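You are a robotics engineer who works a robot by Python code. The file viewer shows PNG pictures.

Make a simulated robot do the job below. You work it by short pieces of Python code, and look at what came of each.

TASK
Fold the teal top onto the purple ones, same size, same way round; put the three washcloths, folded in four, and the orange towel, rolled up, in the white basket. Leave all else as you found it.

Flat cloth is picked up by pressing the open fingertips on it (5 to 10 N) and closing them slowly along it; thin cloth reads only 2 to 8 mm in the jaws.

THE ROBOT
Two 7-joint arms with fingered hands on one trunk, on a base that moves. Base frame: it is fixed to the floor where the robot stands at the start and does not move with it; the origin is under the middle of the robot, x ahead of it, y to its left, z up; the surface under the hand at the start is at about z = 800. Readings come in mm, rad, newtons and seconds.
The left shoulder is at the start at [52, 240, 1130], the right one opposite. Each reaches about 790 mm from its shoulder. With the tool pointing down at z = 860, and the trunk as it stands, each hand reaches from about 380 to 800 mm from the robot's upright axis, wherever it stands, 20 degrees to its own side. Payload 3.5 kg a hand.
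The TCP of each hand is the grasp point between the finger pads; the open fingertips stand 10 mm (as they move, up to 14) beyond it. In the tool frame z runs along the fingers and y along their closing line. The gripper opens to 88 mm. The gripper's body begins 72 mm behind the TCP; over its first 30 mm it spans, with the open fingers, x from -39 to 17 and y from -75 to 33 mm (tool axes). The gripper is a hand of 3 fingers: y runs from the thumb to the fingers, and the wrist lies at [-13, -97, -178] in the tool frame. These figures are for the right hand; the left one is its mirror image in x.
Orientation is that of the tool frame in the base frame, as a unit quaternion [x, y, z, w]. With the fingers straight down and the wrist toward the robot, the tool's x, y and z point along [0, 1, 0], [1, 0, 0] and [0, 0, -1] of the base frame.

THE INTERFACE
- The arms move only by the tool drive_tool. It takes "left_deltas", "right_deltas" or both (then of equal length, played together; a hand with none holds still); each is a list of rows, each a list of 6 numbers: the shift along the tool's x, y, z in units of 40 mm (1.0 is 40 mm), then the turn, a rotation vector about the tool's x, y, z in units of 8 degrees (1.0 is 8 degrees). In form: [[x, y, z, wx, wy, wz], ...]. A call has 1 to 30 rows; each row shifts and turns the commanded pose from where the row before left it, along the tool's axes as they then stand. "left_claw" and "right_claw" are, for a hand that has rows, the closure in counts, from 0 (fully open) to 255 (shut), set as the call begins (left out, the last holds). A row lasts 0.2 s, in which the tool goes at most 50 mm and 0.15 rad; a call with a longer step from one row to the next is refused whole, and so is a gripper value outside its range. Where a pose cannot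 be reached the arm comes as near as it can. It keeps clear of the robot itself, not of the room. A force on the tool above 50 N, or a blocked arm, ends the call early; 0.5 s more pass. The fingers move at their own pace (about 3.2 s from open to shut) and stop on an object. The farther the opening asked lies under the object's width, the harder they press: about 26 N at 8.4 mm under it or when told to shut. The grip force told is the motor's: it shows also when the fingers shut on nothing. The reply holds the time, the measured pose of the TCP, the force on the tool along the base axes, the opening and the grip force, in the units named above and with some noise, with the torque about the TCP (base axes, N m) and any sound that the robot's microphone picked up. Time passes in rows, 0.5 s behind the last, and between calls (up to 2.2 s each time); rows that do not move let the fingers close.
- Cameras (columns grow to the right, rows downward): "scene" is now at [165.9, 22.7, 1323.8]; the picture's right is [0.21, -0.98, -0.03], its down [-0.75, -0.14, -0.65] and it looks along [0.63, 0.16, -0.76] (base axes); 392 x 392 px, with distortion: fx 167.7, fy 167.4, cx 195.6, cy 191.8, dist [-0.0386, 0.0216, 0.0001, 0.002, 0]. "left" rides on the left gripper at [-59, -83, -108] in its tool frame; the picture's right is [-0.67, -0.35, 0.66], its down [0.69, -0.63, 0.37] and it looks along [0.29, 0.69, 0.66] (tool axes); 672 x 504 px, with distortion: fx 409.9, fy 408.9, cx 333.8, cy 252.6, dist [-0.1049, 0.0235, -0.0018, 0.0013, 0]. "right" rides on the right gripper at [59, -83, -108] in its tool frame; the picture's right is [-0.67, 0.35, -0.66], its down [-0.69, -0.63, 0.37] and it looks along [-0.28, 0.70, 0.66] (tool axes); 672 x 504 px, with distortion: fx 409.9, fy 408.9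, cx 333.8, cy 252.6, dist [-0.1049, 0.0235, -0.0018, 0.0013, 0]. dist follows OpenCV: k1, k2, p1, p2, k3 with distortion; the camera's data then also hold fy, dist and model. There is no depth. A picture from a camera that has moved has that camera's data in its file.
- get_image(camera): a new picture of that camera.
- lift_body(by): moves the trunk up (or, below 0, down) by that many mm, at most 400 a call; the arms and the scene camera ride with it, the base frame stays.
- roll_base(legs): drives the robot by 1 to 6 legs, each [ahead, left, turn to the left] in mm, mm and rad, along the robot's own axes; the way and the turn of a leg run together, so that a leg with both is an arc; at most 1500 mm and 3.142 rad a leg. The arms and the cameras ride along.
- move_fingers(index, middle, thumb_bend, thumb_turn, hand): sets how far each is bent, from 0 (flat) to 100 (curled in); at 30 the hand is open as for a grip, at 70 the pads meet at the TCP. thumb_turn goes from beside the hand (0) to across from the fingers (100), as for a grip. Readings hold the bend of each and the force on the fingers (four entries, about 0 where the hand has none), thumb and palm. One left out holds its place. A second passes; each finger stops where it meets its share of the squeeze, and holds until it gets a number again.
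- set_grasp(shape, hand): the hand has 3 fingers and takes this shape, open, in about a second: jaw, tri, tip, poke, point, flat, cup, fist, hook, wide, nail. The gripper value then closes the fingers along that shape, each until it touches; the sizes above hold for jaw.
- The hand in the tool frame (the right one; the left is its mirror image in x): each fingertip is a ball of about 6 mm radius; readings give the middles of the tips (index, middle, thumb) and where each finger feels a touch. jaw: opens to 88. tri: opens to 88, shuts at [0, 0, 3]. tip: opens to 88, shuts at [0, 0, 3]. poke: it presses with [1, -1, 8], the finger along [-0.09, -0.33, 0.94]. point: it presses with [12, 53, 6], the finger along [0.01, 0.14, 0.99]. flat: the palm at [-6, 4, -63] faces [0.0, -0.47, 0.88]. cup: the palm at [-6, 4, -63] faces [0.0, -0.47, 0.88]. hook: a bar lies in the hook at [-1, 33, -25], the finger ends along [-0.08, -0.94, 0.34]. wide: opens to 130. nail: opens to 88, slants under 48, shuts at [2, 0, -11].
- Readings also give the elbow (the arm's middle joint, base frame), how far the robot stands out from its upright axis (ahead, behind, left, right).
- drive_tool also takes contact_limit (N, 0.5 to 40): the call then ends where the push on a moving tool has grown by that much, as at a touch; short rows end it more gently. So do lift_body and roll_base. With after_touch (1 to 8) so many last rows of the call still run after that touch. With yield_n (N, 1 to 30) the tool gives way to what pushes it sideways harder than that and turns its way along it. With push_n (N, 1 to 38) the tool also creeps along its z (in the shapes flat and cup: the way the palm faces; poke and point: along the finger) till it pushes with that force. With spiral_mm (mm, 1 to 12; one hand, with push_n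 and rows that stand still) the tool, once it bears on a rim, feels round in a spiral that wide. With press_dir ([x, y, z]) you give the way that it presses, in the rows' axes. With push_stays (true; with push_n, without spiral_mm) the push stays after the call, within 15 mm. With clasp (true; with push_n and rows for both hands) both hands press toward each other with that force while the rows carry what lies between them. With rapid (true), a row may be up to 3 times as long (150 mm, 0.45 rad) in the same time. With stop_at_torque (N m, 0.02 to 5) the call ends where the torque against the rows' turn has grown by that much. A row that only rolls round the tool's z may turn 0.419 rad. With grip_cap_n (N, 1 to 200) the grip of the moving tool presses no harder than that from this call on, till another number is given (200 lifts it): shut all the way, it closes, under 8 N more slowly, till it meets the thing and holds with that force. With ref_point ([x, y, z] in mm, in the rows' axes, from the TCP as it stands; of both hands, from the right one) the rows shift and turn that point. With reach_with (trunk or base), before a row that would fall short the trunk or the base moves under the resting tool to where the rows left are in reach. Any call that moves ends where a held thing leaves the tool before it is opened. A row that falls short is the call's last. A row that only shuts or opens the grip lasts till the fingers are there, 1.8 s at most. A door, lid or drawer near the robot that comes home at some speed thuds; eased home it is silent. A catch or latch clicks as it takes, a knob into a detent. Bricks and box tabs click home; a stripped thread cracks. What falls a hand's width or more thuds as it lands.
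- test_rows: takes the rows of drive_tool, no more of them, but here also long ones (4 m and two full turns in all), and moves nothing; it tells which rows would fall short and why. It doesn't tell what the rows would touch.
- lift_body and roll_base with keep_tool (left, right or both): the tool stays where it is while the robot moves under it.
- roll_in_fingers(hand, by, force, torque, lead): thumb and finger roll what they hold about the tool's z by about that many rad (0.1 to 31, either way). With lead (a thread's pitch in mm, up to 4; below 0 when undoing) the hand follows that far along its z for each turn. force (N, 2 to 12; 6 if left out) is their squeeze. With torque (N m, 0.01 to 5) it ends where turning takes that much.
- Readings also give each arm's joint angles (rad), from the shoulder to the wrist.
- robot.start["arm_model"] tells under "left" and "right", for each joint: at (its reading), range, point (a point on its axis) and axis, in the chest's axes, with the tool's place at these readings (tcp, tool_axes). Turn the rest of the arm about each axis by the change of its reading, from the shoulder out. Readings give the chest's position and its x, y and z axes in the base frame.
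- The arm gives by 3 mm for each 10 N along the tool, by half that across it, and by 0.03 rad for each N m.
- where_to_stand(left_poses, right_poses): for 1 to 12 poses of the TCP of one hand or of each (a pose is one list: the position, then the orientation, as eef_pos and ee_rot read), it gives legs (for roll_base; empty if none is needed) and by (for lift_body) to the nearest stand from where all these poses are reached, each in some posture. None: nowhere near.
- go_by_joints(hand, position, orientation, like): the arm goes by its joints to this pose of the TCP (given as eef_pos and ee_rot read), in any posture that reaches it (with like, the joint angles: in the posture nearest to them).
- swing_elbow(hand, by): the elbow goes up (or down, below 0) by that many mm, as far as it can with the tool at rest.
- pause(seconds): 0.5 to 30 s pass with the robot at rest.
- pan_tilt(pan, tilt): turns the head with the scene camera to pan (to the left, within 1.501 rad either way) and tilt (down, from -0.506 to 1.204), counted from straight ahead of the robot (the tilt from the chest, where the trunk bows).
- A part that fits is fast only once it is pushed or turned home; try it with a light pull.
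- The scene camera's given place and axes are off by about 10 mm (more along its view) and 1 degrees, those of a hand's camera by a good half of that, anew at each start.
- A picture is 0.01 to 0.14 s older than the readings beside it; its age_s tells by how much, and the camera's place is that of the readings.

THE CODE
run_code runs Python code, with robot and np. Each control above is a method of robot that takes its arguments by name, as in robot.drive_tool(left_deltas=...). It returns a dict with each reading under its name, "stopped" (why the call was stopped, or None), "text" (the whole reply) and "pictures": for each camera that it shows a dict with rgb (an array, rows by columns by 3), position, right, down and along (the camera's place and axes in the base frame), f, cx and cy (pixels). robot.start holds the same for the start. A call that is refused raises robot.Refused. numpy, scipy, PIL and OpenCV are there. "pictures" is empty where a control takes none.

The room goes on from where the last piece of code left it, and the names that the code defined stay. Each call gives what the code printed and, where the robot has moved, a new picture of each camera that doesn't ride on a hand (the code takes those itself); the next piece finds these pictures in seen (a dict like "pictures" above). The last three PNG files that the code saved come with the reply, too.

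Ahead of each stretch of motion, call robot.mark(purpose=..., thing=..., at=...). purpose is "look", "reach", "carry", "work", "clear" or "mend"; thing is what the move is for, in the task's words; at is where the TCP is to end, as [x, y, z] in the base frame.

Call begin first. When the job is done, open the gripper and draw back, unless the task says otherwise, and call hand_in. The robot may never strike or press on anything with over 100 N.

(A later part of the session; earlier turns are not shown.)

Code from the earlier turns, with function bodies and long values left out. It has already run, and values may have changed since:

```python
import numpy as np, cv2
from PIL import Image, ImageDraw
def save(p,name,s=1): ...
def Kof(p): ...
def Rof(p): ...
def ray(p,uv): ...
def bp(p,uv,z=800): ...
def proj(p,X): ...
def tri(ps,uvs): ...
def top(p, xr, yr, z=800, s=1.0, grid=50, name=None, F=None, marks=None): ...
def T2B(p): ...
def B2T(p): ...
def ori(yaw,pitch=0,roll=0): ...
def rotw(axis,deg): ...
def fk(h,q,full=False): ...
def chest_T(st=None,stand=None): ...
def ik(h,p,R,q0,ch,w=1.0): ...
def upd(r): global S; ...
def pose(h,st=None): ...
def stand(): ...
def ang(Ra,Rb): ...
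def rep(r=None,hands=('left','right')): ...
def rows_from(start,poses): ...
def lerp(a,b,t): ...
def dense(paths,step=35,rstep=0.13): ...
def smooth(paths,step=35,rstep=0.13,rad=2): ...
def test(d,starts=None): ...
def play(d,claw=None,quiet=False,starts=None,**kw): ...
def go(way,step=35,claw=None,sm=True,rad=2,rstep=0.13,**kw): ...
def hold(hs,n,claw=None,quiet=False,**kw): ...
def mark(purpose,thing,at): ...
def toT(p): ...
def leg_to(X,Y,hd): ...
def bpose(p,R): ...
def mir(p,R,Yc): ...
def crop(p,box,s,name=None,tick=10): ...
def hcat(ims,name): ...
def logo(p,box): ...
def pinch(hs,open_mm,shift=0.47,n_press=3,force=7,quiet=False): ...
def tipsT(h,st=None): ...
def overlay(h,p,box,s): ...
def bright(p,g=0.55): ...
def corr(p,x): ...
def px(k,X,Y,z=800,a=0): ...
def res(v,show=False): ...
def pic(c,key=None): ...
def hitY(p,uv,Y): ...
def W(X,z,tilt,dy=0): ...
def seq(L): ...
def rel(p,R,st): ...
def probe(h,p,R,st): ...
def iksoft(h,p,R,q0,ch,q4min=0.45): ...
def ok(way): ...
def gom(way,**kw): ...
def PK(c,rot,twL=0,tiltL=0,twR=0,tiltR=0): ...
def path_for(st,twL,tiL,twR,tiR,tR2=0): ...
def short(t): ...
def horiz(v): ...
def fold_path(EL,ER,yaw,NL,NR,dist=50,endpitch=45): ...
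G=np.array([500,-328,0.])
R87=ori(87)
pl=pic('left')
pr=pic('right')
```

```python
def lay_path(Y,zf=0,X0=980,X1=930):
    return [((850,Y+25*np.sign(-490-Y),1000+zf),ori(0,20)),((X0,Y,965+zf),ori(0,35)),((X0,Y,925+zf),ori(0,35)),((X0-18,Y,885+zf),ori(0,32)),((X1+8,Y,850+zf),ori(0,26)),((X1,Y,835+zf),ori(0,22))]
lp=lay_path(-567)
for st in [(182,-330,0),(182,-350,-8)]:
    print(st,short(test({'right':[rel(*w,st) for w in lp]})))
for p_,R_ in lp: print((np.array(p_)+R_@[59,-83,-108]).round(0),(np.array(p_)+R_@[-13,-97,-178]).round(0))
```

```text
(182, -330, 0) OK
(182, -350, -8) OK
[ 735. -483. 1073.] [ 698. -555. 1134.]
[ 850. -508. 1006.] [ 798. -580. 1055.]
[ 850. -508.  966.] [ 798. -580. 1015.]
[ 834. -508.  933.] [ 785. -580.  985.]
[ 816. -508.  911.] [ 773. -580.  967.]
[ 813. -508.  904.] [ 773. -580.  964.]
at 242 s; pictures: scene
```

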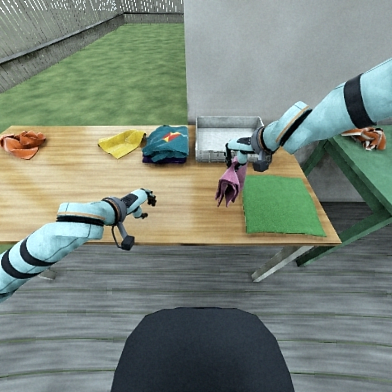

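```python
r=upd(robot.roll_base(legs=[leg_to(180,-330,0)]));rep(r)
r=gom({'right':lp[:3]},step=[35,32,18],rad=1)
pl=pic('left');pr=pic('right')
hcat([Image.fromarray(bright(pl,.8)['rgb']),Image.fromarray(bright(pr,.8)['rgb'])],'b.png')
crop(bright(pic('scene'),.8),(180,100,320,200),8,'a.png',tick=20)
```

```text
t 243.9 stopped: None stand [ 181.  -331.4   -0.5] chest z 1135.9
  left p [ 616.2 -186.   901.7] y [ 0.87 -0.41  0.25] z [ 0.23 -0.11 -0.97] F [ 0.3  0.9 -0.2] w 26.5 gf 0.0 ff [0.0, 0.0, 0.1, 0.1, 0.0, 0.0] elb [363. 120. 949.]
     q [0.471, 0.883, -0.473, 2.436, 0.922, -1.517, 1.124]
  right p [ 707.8 -428.5  980.8] y [0.77 0.63 0.09] z [ 0.06  0.06 -1.  ] F [ 0.3  0.  -1.6] w 0.0 gf 26.2 ff [0.0, 0.1, 0.1, 0.0, 0.0, 0.1] elb [ 471. -651. 1351.]
     q [2.433, 0.878, -2.478, 1.96, 0.833, -0.127, 1.616]
t 248.2 stopped: None stand [ 180.9 -331.4   -0.5] chest z 1135.7
  right p [ 979.3 -567.7  927.6] y [ 0.82 -0.    0.57] z [ 0.57 -0.   -0.82] F [ 1.1 -2.6 -1.7] w 0.0 gf 26.1 ff [0.1, 0.0, 0.0, 0.1, 0.0, 0.0] elb [ 543. -663. 1134.]
     q [1.6, 0.731, -1.824, 0.92, 0.257, -0.48, 2.096]
  | right joints allow a turn about the tool's z of: [1.047, -0.873]
at 249 s; pictures: scene, b.png, a.png
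```

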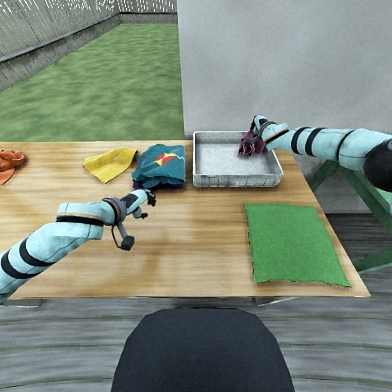

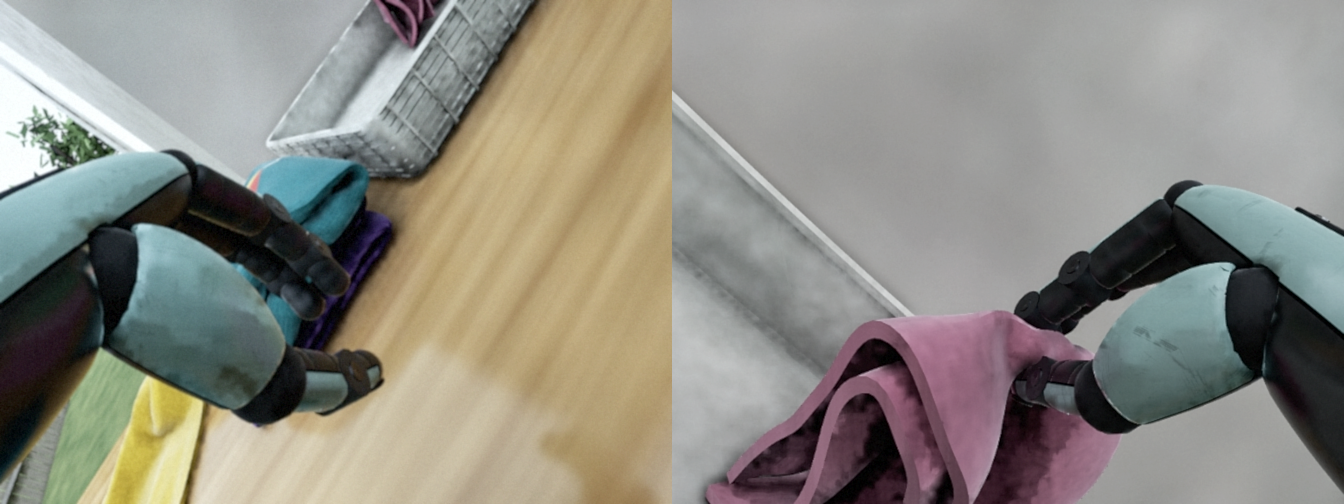

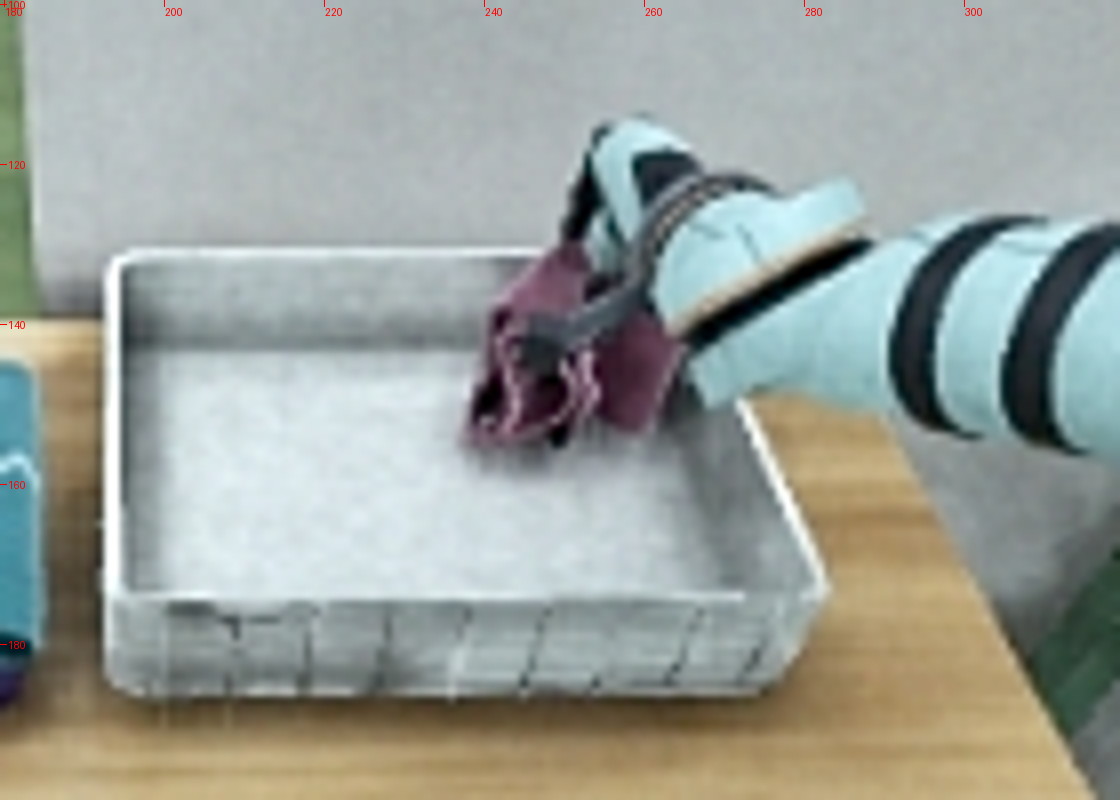

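```python
ps=pic('scene')
for z in (808,820): print(z,bp(ps,[(239,155),(249.5,155),(260,153)],z).round(0).tolist(),bp(pr,[(35,495),(57,478)],z).round(0).tolist(),bp(pl,[(414,45)],z).round(0))
print(tri([ps,pl],[(239,154.5),(414,45)]),tri([ps,pr],[(238.5,154),(35,495)]))
hcat([crop(bright(pl,.7),(350,0,470,90),6,tick=20),crop(bright(pr,.7),(0,290,330,504),2.5,tick=40)],'a.png')
```

```text
808 [[965.0, -534.0, 808.0], [964.0, -583.0, 808.0], [978.0, -636.0, 808.0]] [[963.0, -528.0, 808.0], [974.0, -531.0, 808.0]] [ 967. -534.  808.]
820 [[950.0, -529.0, 820.0], [950.0, -577.0, 820.0], [963.0, -629.0, 820.0]] [[955.0, -526.0, 820.0], [964.0, -529.0, 820.0]] [ 934. -510.  820.]
(array([ 968.3512423 , -534.70146573,  807.65865714]), [0.24746722325785644, 0.24746722325776846]) (array([ 950.21938783, -525.09471745,  825.96928667]), [0.3529848784765693, 0.3529848784766266])
at 249 s; pictures: a.png
```

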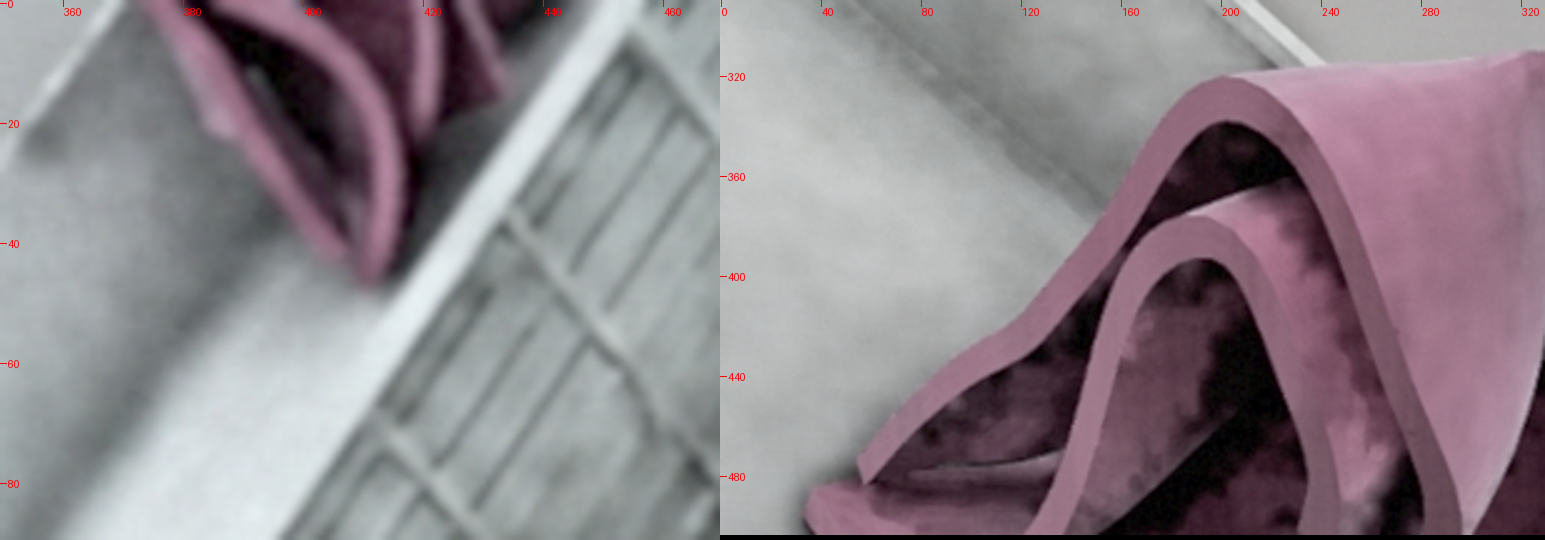

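```python
Y=-567
for X0,pt in [(1035,42),(1035,48),(1025,45)]:
    lp2=[((X0-25,Y,945),ori(0,pt-4)),((X0,Y,942),ori(0,pt)),((X0,Y,924),ori(0,pt)),((X0-45,Y,903),ori(0,38))]
    t=short(test({'right':lp2}));print(X0,pt,t)
    if t=='OK':break
r=gom({'right':lp2},step=[18,18,12,14],rad=1)
pl=pic('left');pr=pic('right')
hcat([Image.fromarray(bright(pl,.8)['rgb']),Image.fromarray(bright(pr,.8)['rgb'])],'b.png')
crop(bright(pic('scene'),.8),(180,100,320,200),8,'a.png',tick=20)
```

```text
1035 42 right hand would fall short: row 2, 3 (row 2: the arm is stretched; short by 12.0 mm and 0.035 rad; another posture
1035 48 right hand would fall short: row 2, 3 (row 2: the arm is stretched; short by 10.0 mm and 0.017 rad; another posture
1025 45 right hand would fall short: row 3 (row 3: the arm is stretched; short by 15.0 mm and 0.0 rad; another posture of t
right hand would fall short: row 3 (row 3: the arm is stretched; short by 15.0 mm and 0.0 rad; another posture of the arm reaches the last pose; with reach_with the robot looks for a place from which the rows are in reach)
right fingertips at the last pose, as now bent (base frame): [[1073.0, -353.0, 900.0], [1083.0, -363.0, 903.0], [1068.0, -370.0, 895.0]]
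Traceback (most recent call last):
  File "code78", line 7, in <module>
    r=gom({'right':lp2},step=[18,18,12,14],rad=1)
  File "code42", line 7, in gom
    if not ok(way): raise SystemExit('not in reach')
                    ^^^^^^^^^^^^^^^^^^^^^^^^^^^^^^^^
SystemExit: not in reach
at 249 s; pictures: scene
```

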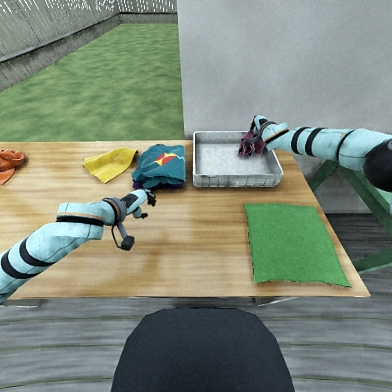

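```python
for X0,pt in [(1025,40),(1020,40),(1015,38),(1010,38),(1005,36)]:
    lp2=[((X0-22,Y,944),ori(0,pt-2)),((X0,Y,940),ori(0,pt)),((X0-8,Y,922),ori(0,pt)),((X0-50,Y,903),ori(0,36))]
    t=short(test({'right':lp2}));print(X0,pt,t)
    if t=='OK':break
r=gom({'right':lp2},step=[18,18,12,14],rad=1)
pl=pic('left');pr=pic('right')
hcat([Image.fromarray(bright(pl,.8)['rgb']),Image.fromarray(bright(pr,.8)['rgb'])],'b.png')
crop(bright(pic('scene'),.8),(180,100,320,200),8,'a.png',tick=20)
```

```text
1025 40 OK
t 251.7 stopped: None stand [ 180.9 -331.4   -0.5] chest z 1135.8
  right p [ 974.3 -567.6  902.3] y [0.81 0.   0.59] z [ 0.59 -0.   -0.81] F [ 1.1 -2.5 -1.7] w 0.0 gf 26.1 ff [0.1, 0.1, 0.0, 0.1, 0.0, 0.0] elb [ 527. -677. 1064.]
     q [1.311, 0.702, -1.237, 0.908, 0.166, -0.508, 1.653]
  | right joints allow a turn about the tool's z of: [1.047, -0.873]
at 252 s; pictures: scene, b.png, a.png
```

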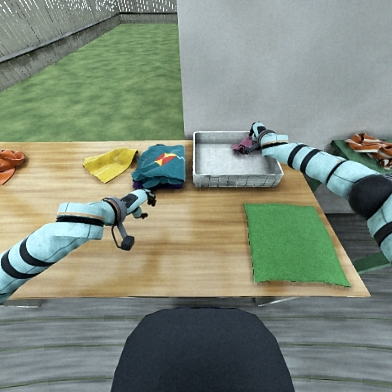

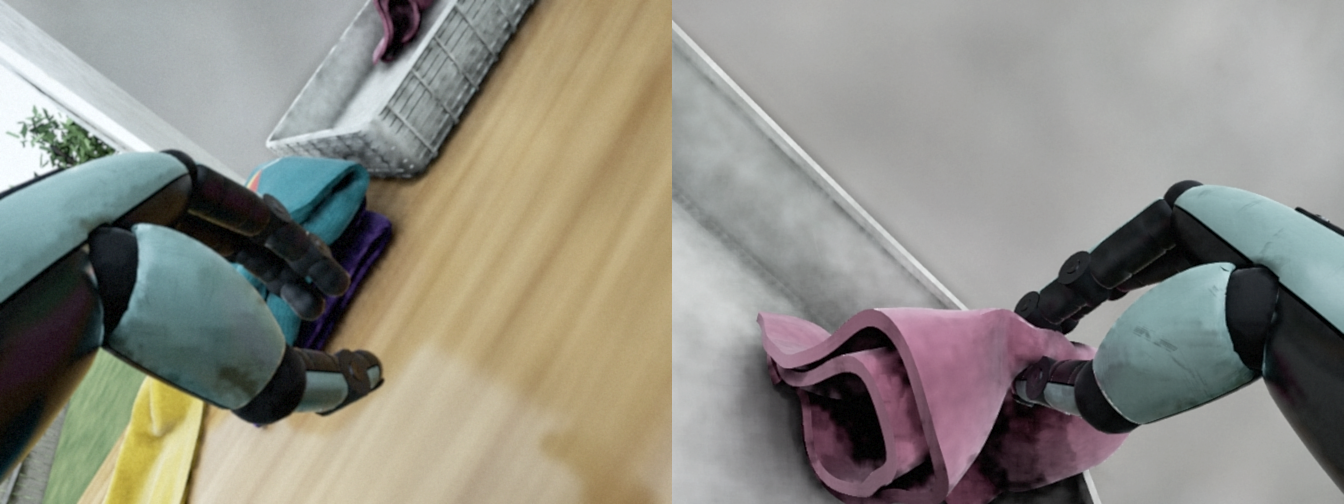

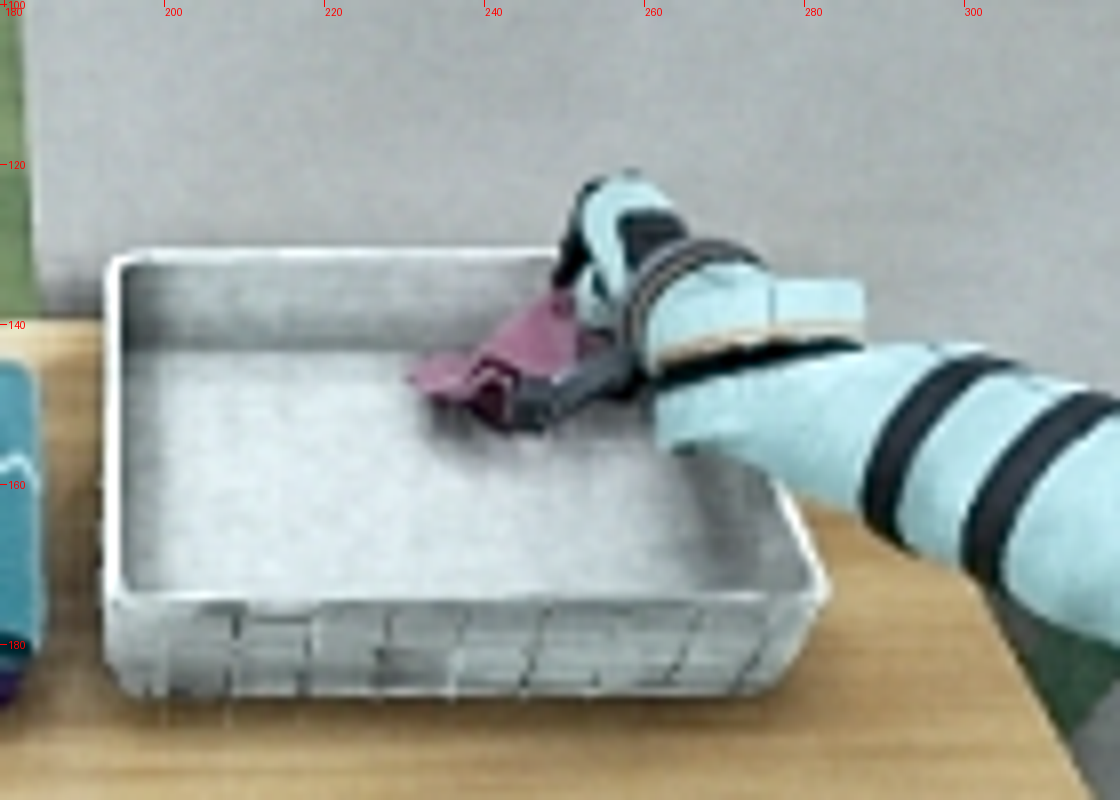

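```python
r=gom({'right':[((940,Y,875),ori(0,30)),((918,Y,848),ori(0,23)),((912,Y,836),ori(0,19))]},step=13,rad=1)
pl=pic('left');pr=pic('right')
hcat([Image.fromarray(bright(pl,.8)['rgb']),Image.fromarray(bright(pr,.8)['rgb'])],'b.png')
crop(bright(pic('scene'),.8),(180,100,320,200),8,'a.png',tick=20)
```

```text
t 254.1 stopped: None stand [ 180.9 -331.4   -0.5] chest z 1135.8
  right p [ 912.4 -566.6  836.5] y [ 0.95 -0.    0.32] z [ 0.32  0.   -0.95] F [ 0.6 -1.9  1.3] w 0.0 gf 26.3 ff [0.1, 0.0, 0.1, 0.0, 0.1, 0.1] elb [ 520. -700. 1079.]
     q [1.34, 0.798, -1.436, 1.1, 0.688, -0.641, 1.466]
  | right joints allow a turn about the tool's z of: [1.222, -0.349]
at 254 s; pictures: scene, b.png, a.png
```

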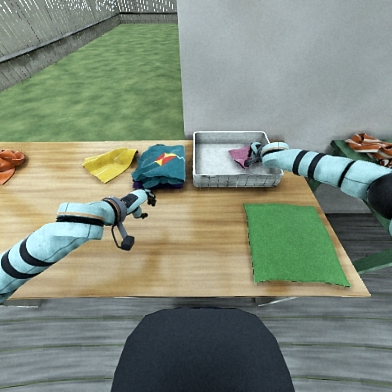

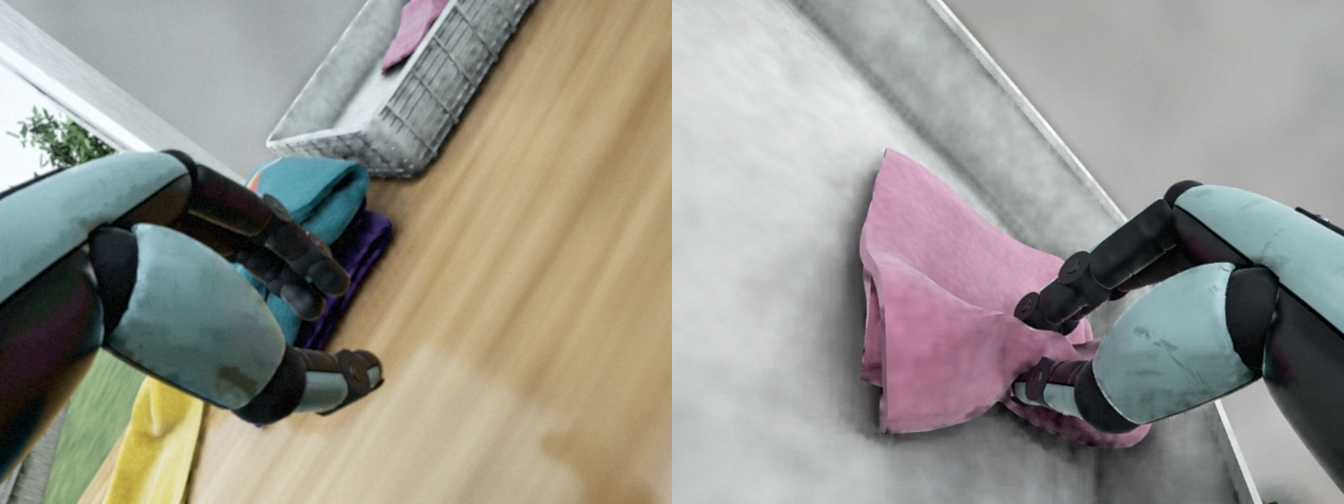

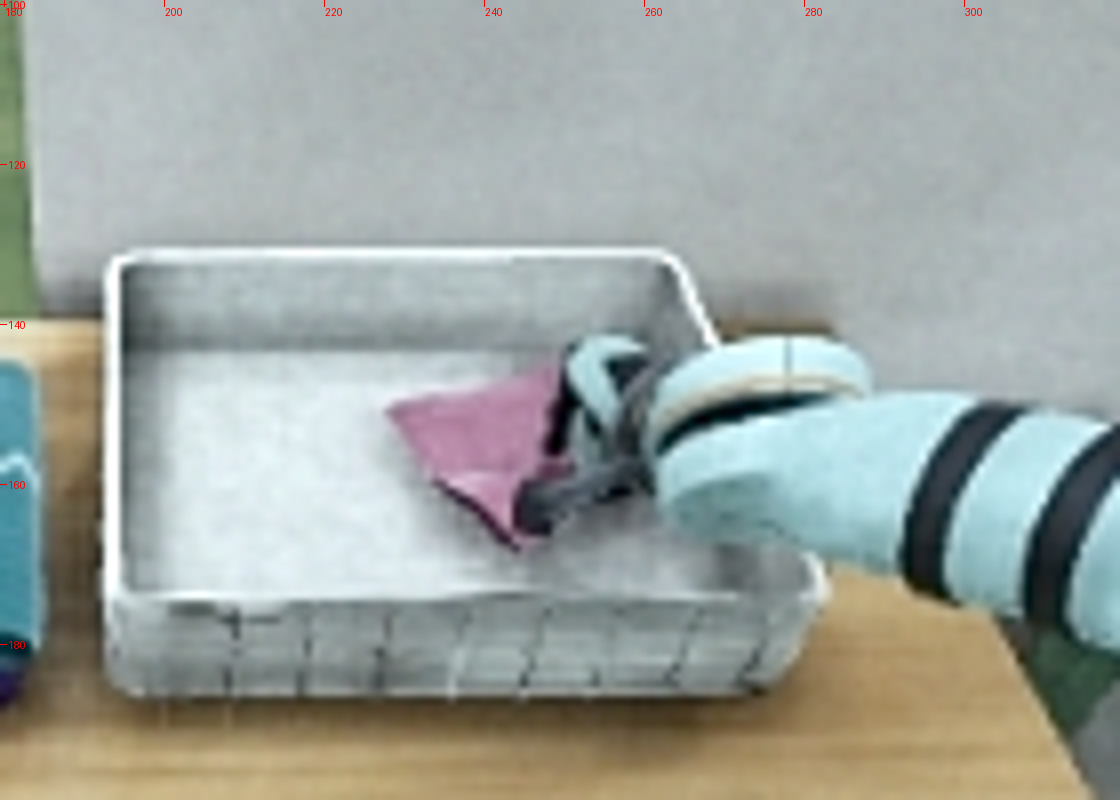

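```python
p0,R_=pose('right')
mark('clear','pink washcloth',(850,-600,950))
play({'right':[(p0+np.array([-8,0,6])*min(1,t/4),R_) for t in range(1,6)]},claw=168,quiet=True)
r=gom({'right':[(p0+[-20,0,50],R_),((860,-600,950),ori(5,8))]},step=[14,25],rad=1)
pl=pic('left');pr=pic('right');ps=pic('scene')
hcat([Image.fromarray(bright(pl,.8)['rgb']),Image.fromarray(bright(pr,.8)['rgb'])],'b.png')
hcat([top(k,(820,1100),(-690,-410),z=820,s=2.5,grid=25) for k in (pr,ps)],'a.png')
```

```text
t 258.0 stopped: None stand [ 180.9 -331.4   -0.5] chest z 1135.5
  right p [ 859.9 -599.8  949.8] y [0.99 0.09 0.14] z [ 0.14  0.01 -0.99] F [-0.5 -0.5 -1.2] w 30.0 gf 0.1 ff [0.0, 0.1, 0.0, 0.0, 0.0, 0.0] elb [ 490. -756. 1178.]
     q [1.602, 1.117, -1.538, 1.414, 1.377, -0.81, 1.047]
  | right joints allow a turn about the tool's z of: [1.745, -0.175]
at 258 s; pictures: scene, b.png, a.png
```

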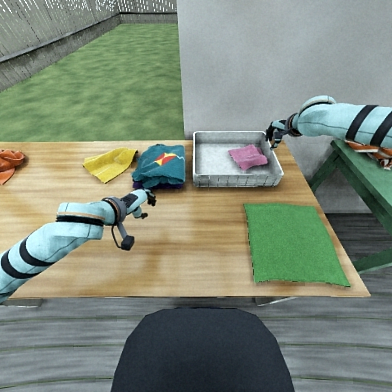

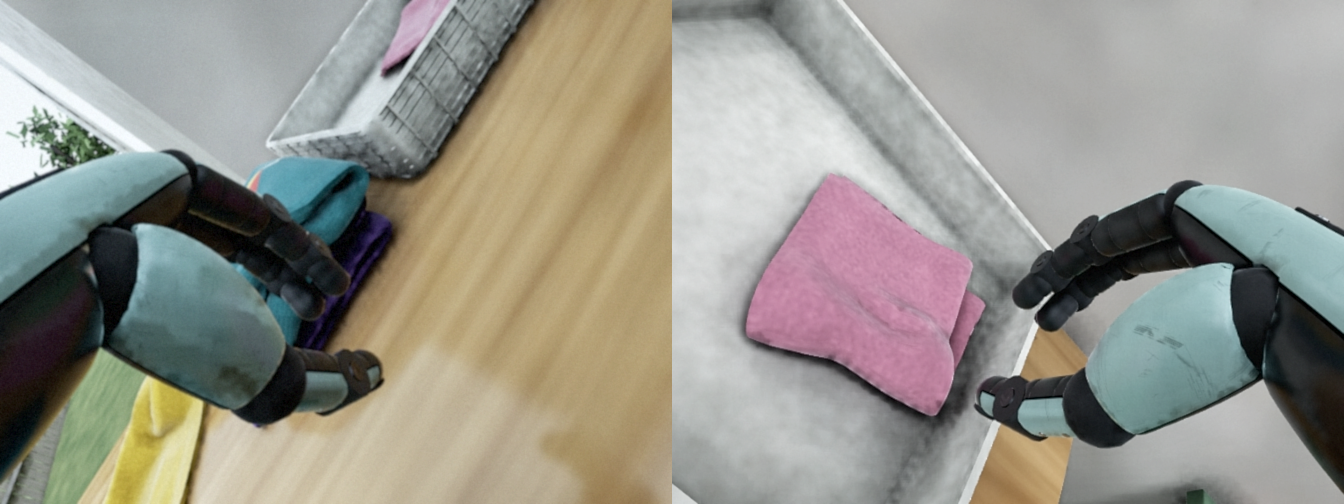

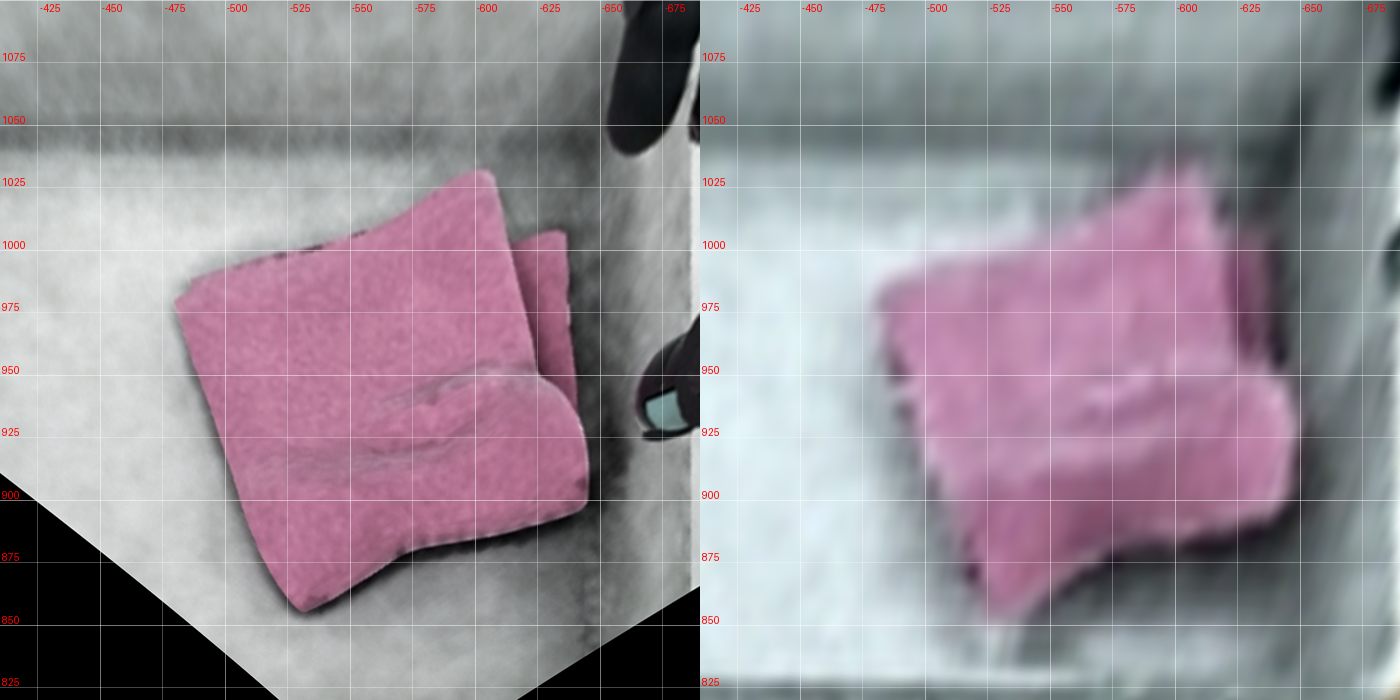

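```python
crop(bright(pr,.8),(50,150,340,440),3.5,'c.png',tick=20)
mark('reach','green washcloth',(665,-526,830))
r=upd(robot.roll_base(legs=[leg_to(28,-585,-4)]));rep(r)
ps=pic('scene');top(ps,(380,760),(-820,-440),z=806,s=2.6,name='b.png',grid=25)
```

```text
t 260.5 stopped: None stand [  26.9 -584.    -4.2] chest z 1135.5
  left p [ 468.6 -467.   903.1] y [ 0.84 -0.47  0.26] z [ 0.23 -0.12 -0.97] F [ 0.4  1.1 -1.6] w 26.5 gf 0.1 ff [0.0, 0.0, 0.1, 0.0, 0.1, 0.0] elb [ 238. -144.  948.]
     q [0.471, 0.883, -0.471, 2.44, 0.922, -1.52, 1.127]
  right p [ 687.5 -895.1  949.6] y [0.99 0.02 0.14] z [ 0.14  0.   -0.99] F [ 0.2  0.6 -0.5] w 30.0 gf 0.0 ff [0.0, 0.0, 0.0, 0.0, 0.0, 0.0] elb [  310. -1027.  1178.]
     q [1.6, 1.119, -1.538, 1.417, 1.374, -0.81, 1.051]
at 260 s; pictures: scene, c.png, b.png
```

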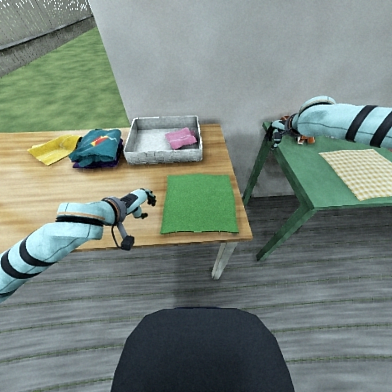

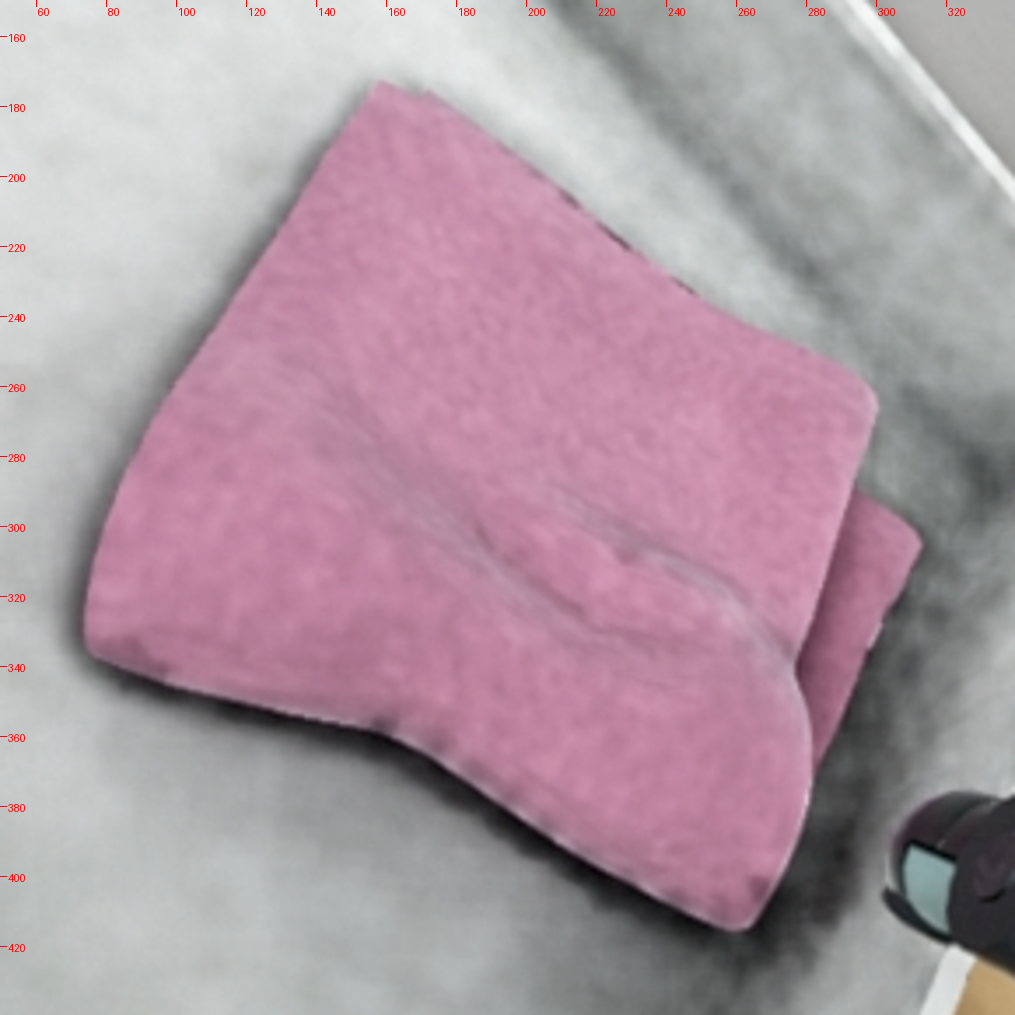

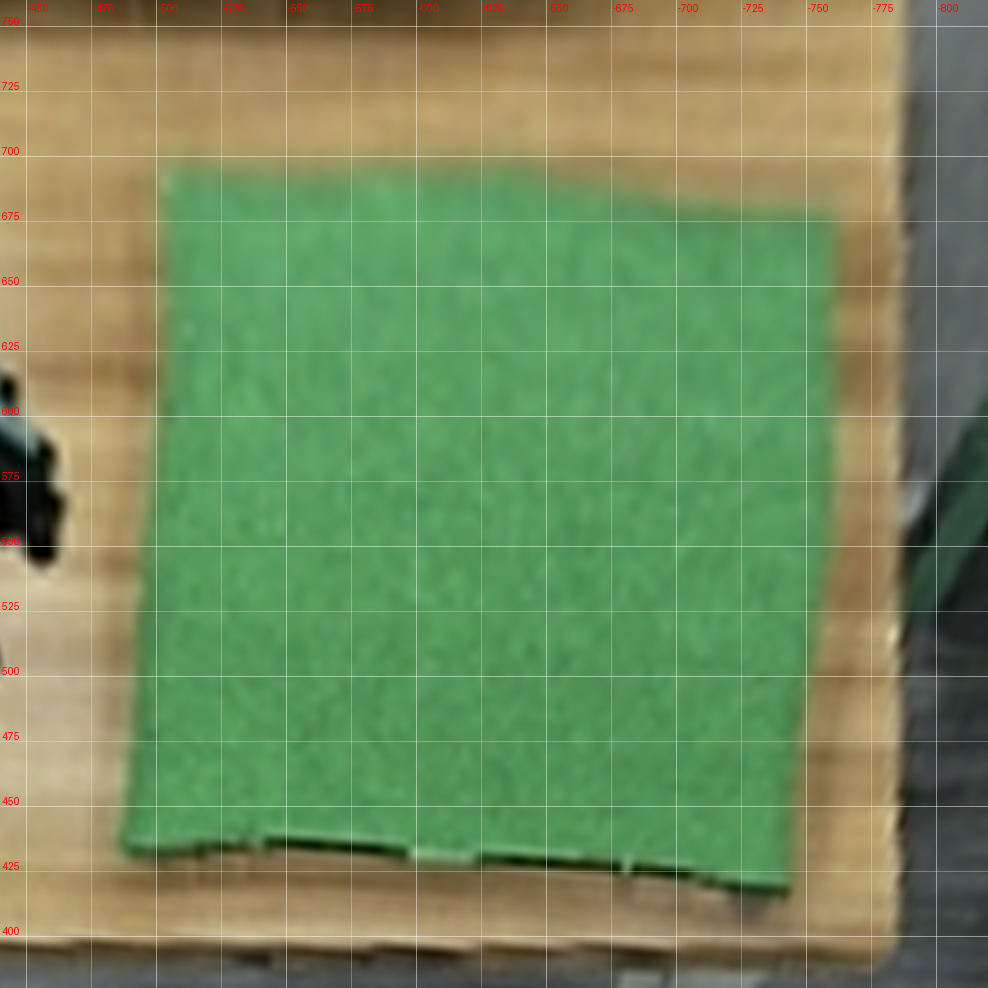

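```python
def fold_path2(E,N,yaw,apex=886,end=36,dist=45):
    E=np.array(E,float);N=np.array(N,float);L=np.linalg.norm(E-N);u=(E-N)/L;m=(E+N)/2;l=L/2-dist
    pts=[(l+1,832,3),(0.55*l,872,14),(-3,apex,27),(-0.6*l,864,38),(-L/2+end,826,45)]
    return [(np.r_[m+u*a,z],ori(yaw,pt)) for a,z,pt in pts]
EL,NL,ER,NR=np.array([694,-527.]),np.array([433,-510.]),np.array([679,-738.]),np.array([420,-720.])
Rg=ori(-4);u=Rg[:,1]
GL=np.r_[EL,0]-29*u;GR=np.r_[ER,0]-29*u
app={'left':[(GL+[-50,15,880],ori(-12,5)),(GL+[0,0,840],Rg),(GL+[0,0,815.5],Rg)],'right':[(GR+[0,-30,885],ori(-3,2)),(GR+[0,0,840],Rg),(GR+[0,0,815.5],Rg)]}
fp={'left':fold_path2(EL,NL,-4),'right':fold_path2(ER,NR,-4)}
t=short(test({h:app[h]+fp[h] for h in app}));print(t);assert t=='OK'
mark('reach','green washcloth, far corners',GL+[0,0,812])
r=gom(app,step=[40,25,12],rad=1,claw=168)
pl=pic('left');pr=pic('right')
hcat([top(pl,(560,760),(-630,-450),z=806,s=3.5,grid=25,marks=tipsT('left')),top(pr,(560,760),(-810,-630),z=806,s=3.5,grid=25,marks=tipsT('right'))],'a.png')
```

```text
OK
t 262.9 stopped: None stand [  26.9 -583.9   -4.2] chest z 1135.3
  left p [ 665.8 -523.8  814.9] y [ 1.   -0.07  0.  ] z [ 0.  0. -1.] F [0.4 0.3 0.9] w 30.2 gf 0.0 ff [0.0, 0.0, 0.0, 0.0, 0.0, 0.1] elb [ 361. -307.  961.]
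     q [0.981, 0.417, -0.651, 1.353, 0.815, -1.541, 1.243]
  right p [ 650.6 -734.6  815.3] y [ 1.   -0.07  0.  ] z [ 0.  0. -1.] F [-0.3  0.8  0.7] w 30.0 gf 0.0 ff [0.0, 0.0, 0.1, 0.1, 0.0, 0.1] elb [ 367. -934. 1109.]
     q [1.51, 0.698, -1.606, 1.379, 1.145, -1.059, 1.653]
  | left joints allow a turn about the tool's z of: [1.571, -1.396] | right joints allow a turn about the tool's z of: [1.396, -0.524]
at 263 s; pictures: scene, a.png
```

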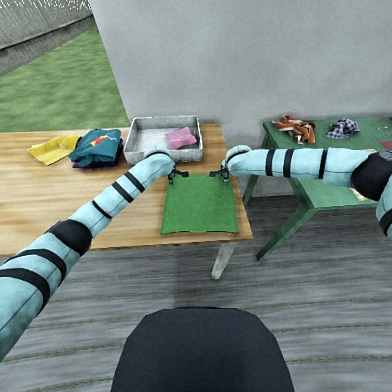

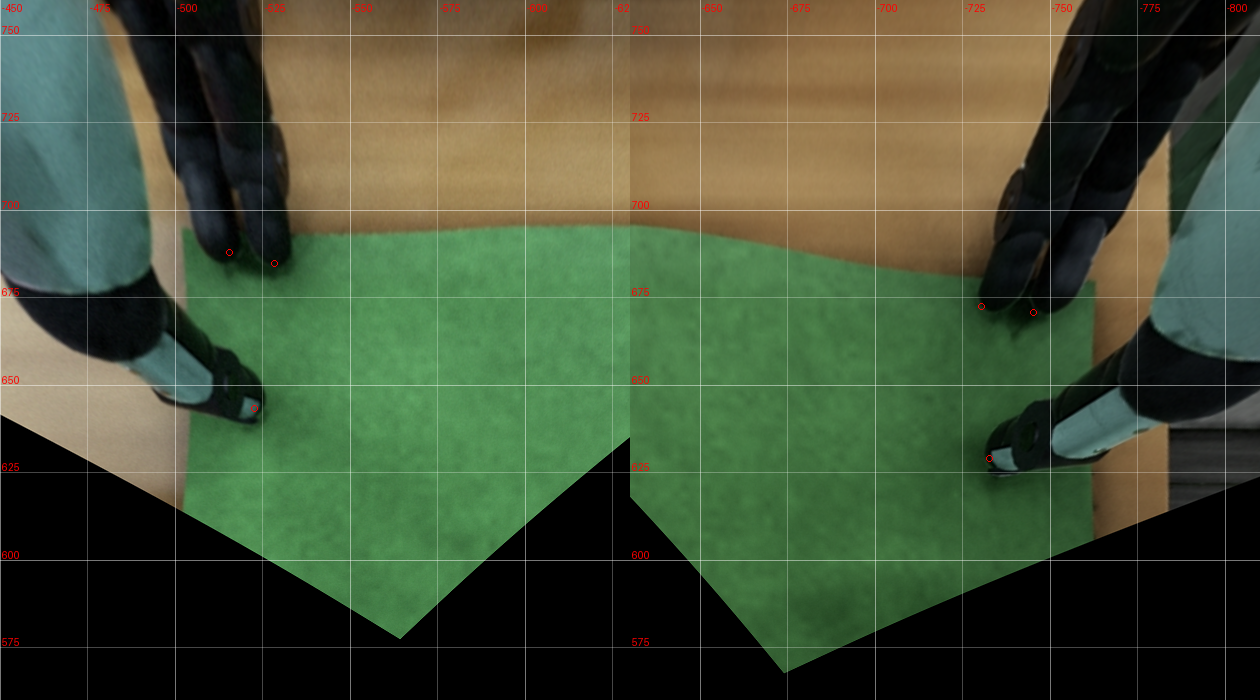

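```python
mark('work','green washcloth, first fold',fp['left'][-1][0])
pinch(['left','right'],29,shift=-0.45,n_press=3,force=7,quiet=True)
r=gom({h:fp[h][:3] for h in fp},step=[12,18,18],rad=1)
pl=pic('left');pr=pic('right')
hcat([Image.fromarray(bright(pl,.8)['rgb']),Image.fromarray(bright(pr,.8)['rgb'])],'b.png')
top(pic('scene'),(380,760),(-820,-440),z=806,s=2.6,name='a.png',grid=25)
```

```text
t 265.9 stopped: None stand [  26.8 -583.9   -4.2] chest z 1135.3
  left p [ 651.6 -523.9  813.4] y [ 1.   -0.07  0.  ] z [ 0. -0. -1.] F [ 1.8 -0.7  6. ] w 0.0 gf 26.0 ff [0.1, 0.1, 0.0, 0.0, 0.1, 0.0] elb [ 354. -301.  953.]
     q [0.946, 0.424, -0.649, 1.415, 0.81, -1.573, 1.271]
  right p [ 636.4 -733.9  813.1] y [ 1.   -0.07  0.  ] z [ 0.  0. -1.] F [-0.6  0.7  7.1] w 0.0 gf 25.5 ff [0.1, 0.1, 0.0, 0.0, 0.0, 0.0] elb [ 365. -941. 1107.]
     q [1.496, 0.719, -1.604, 1.442, 1.115, -1.089, 1.709]
  | left joints allow a turn about the tool's z of: [1.745, -1.396] | right joints allow a turn about the tool's z of: [1.396, -0.524]
   tips [[-5.4, 3.9, 3.8], [8.7, 3.6, 4.7], [0.0, -8.6, 3.9]]
   tips [[5.6, 5.9, 4.2], [-7.9, 4.1, 3.0], [0.5, -5.5, 4.2]]
t 268.2 stopped: None stand [  26.9 -583.9   -4.2] chest z 1135.8
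  left p [ 560.2 -517.4  882.1] y [ 0.89 -0.06  0.45] z [ 0.45 -0.03 -0.89] F [ 1.  -0.9 -0.5] w 0.0 gf 26.2 ff [0.2, 0.1, 0.1, 0.0, 0.1, 0.1] elb [ 284. -242.  907.]
     q [0.649, 0.545, -0.73, 2.105, 0.332, -1.7, 1.553]
  right p [ 546.6 -728.   882.9] y [ 0.89 -0.06  0.45] z [ 0.45 -0.04 -0.89] F [ 0.5 -1.7  0. ] w 0.0 gf 25.8 ff [0.1, 0.0, 0.0, 0.0, 0.1, 0.1] elb [ 335. -994. 1102.]
     q [1.398, 0.899, -1.595, 2.129, 0.634, -1.733, 2.4]
  | left joints allow a turn about the tool's z of: [6.283, -1.047] | right joints allow a turn about the tool's z of: [1.571, -4.014]
at 268 s; pictures: scene, b.png, a.png
```

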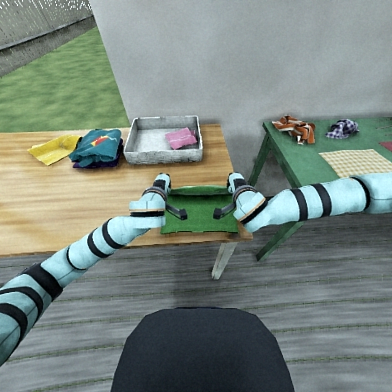

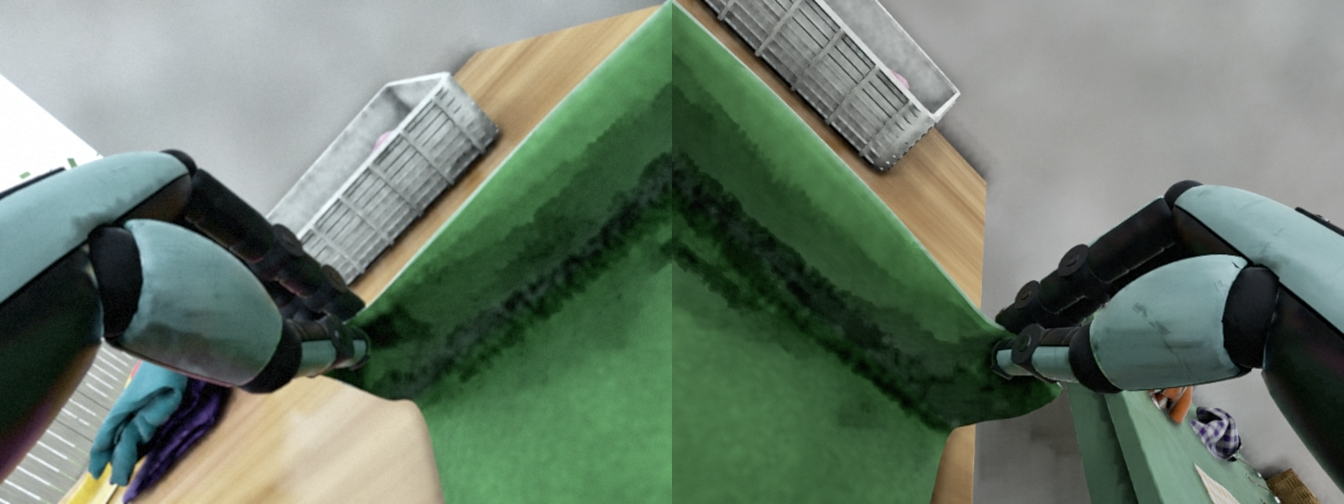

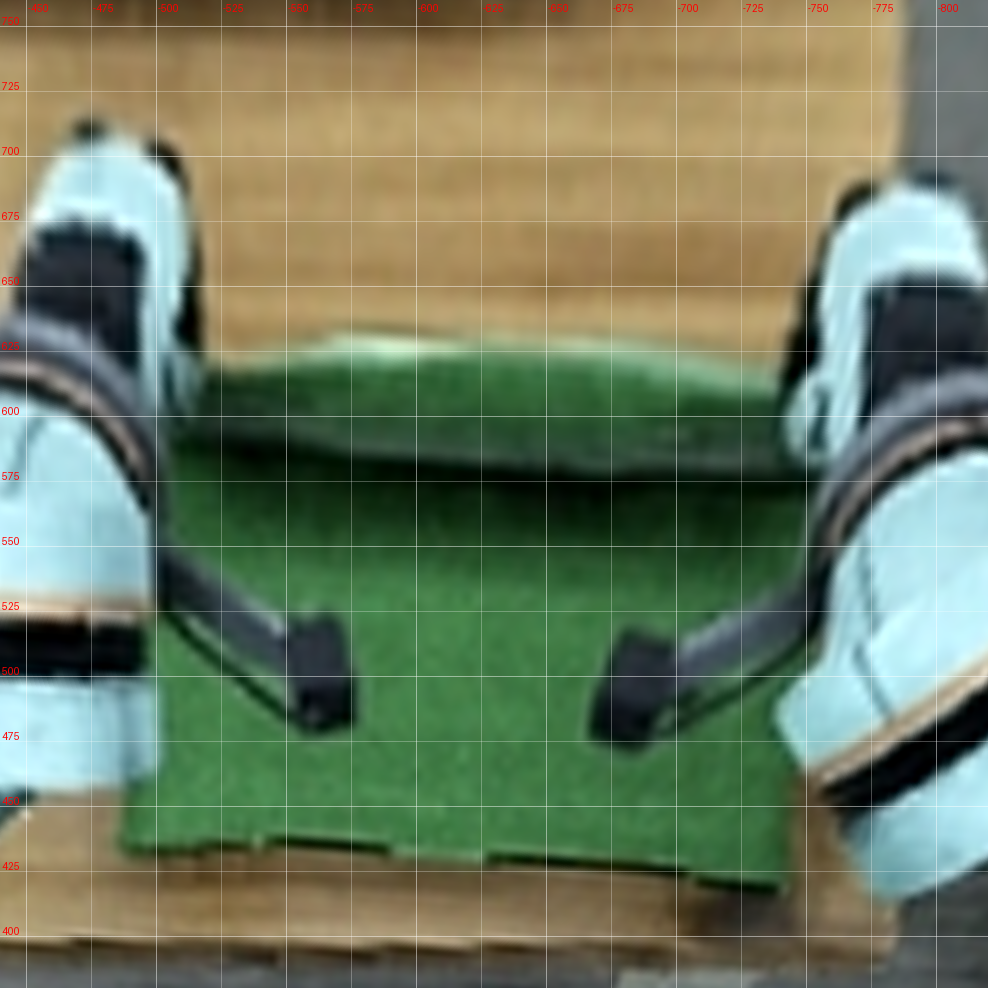

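```python
r=gom({h:fp[h][3:] for h in fp},step=18,rad=1)
pl=pic('left');pr=pic('right')
hcat([Image.fromarray(bright(pl,.8)['rgb']),Image.fromarray(bright(pr,.8)['rgb'])],'b.png')
top(pic('scene'),(380,660),(-820,-440),z=810,s=2.6,name='a.png',grid=25)
```

```text
t 271.0 stopped: None stand [  26.9 -583.9   -4.2] chest z 1135.9
  left p [ 469.8 -512.7  825.9] y [ 0.7  -0.05  0.71] z [ 0.71 -0.05 -0.7 ] F [ 1.6 -0.7 -0.2] w 0.0 gf 26.0 ff [0.0, 0.0, 0.0, 0.0, 0.1, 0.0] elb [ 202. -208.  880.]
     q [0.382, 0.616, -1.08, 2.155, -0.471, -1.564, 1.885]
  right p [ 456.9 -723.   826. ] y [ 0.71 -0.05  0.71] z [ 0.7  -0.05 -0.71] F [ 1.5 -2.2 -1.3] w 0.0 gf 26.7 ff [0.1, 0.0, 0.0, 0.0, 0.0, 0.0] elb [ 279. -993.  978.]
     q [0.958, 0.768, -1.669, 2.176, 0.07, -2.155, 2.602]
  | left joints allow a turn about the tool's z of: [2.793, -1.222] | right joints allow a turn about the tool's z of: [1.571, -2.443]
at 271 s; pictures: scene, b.png, a.png
```

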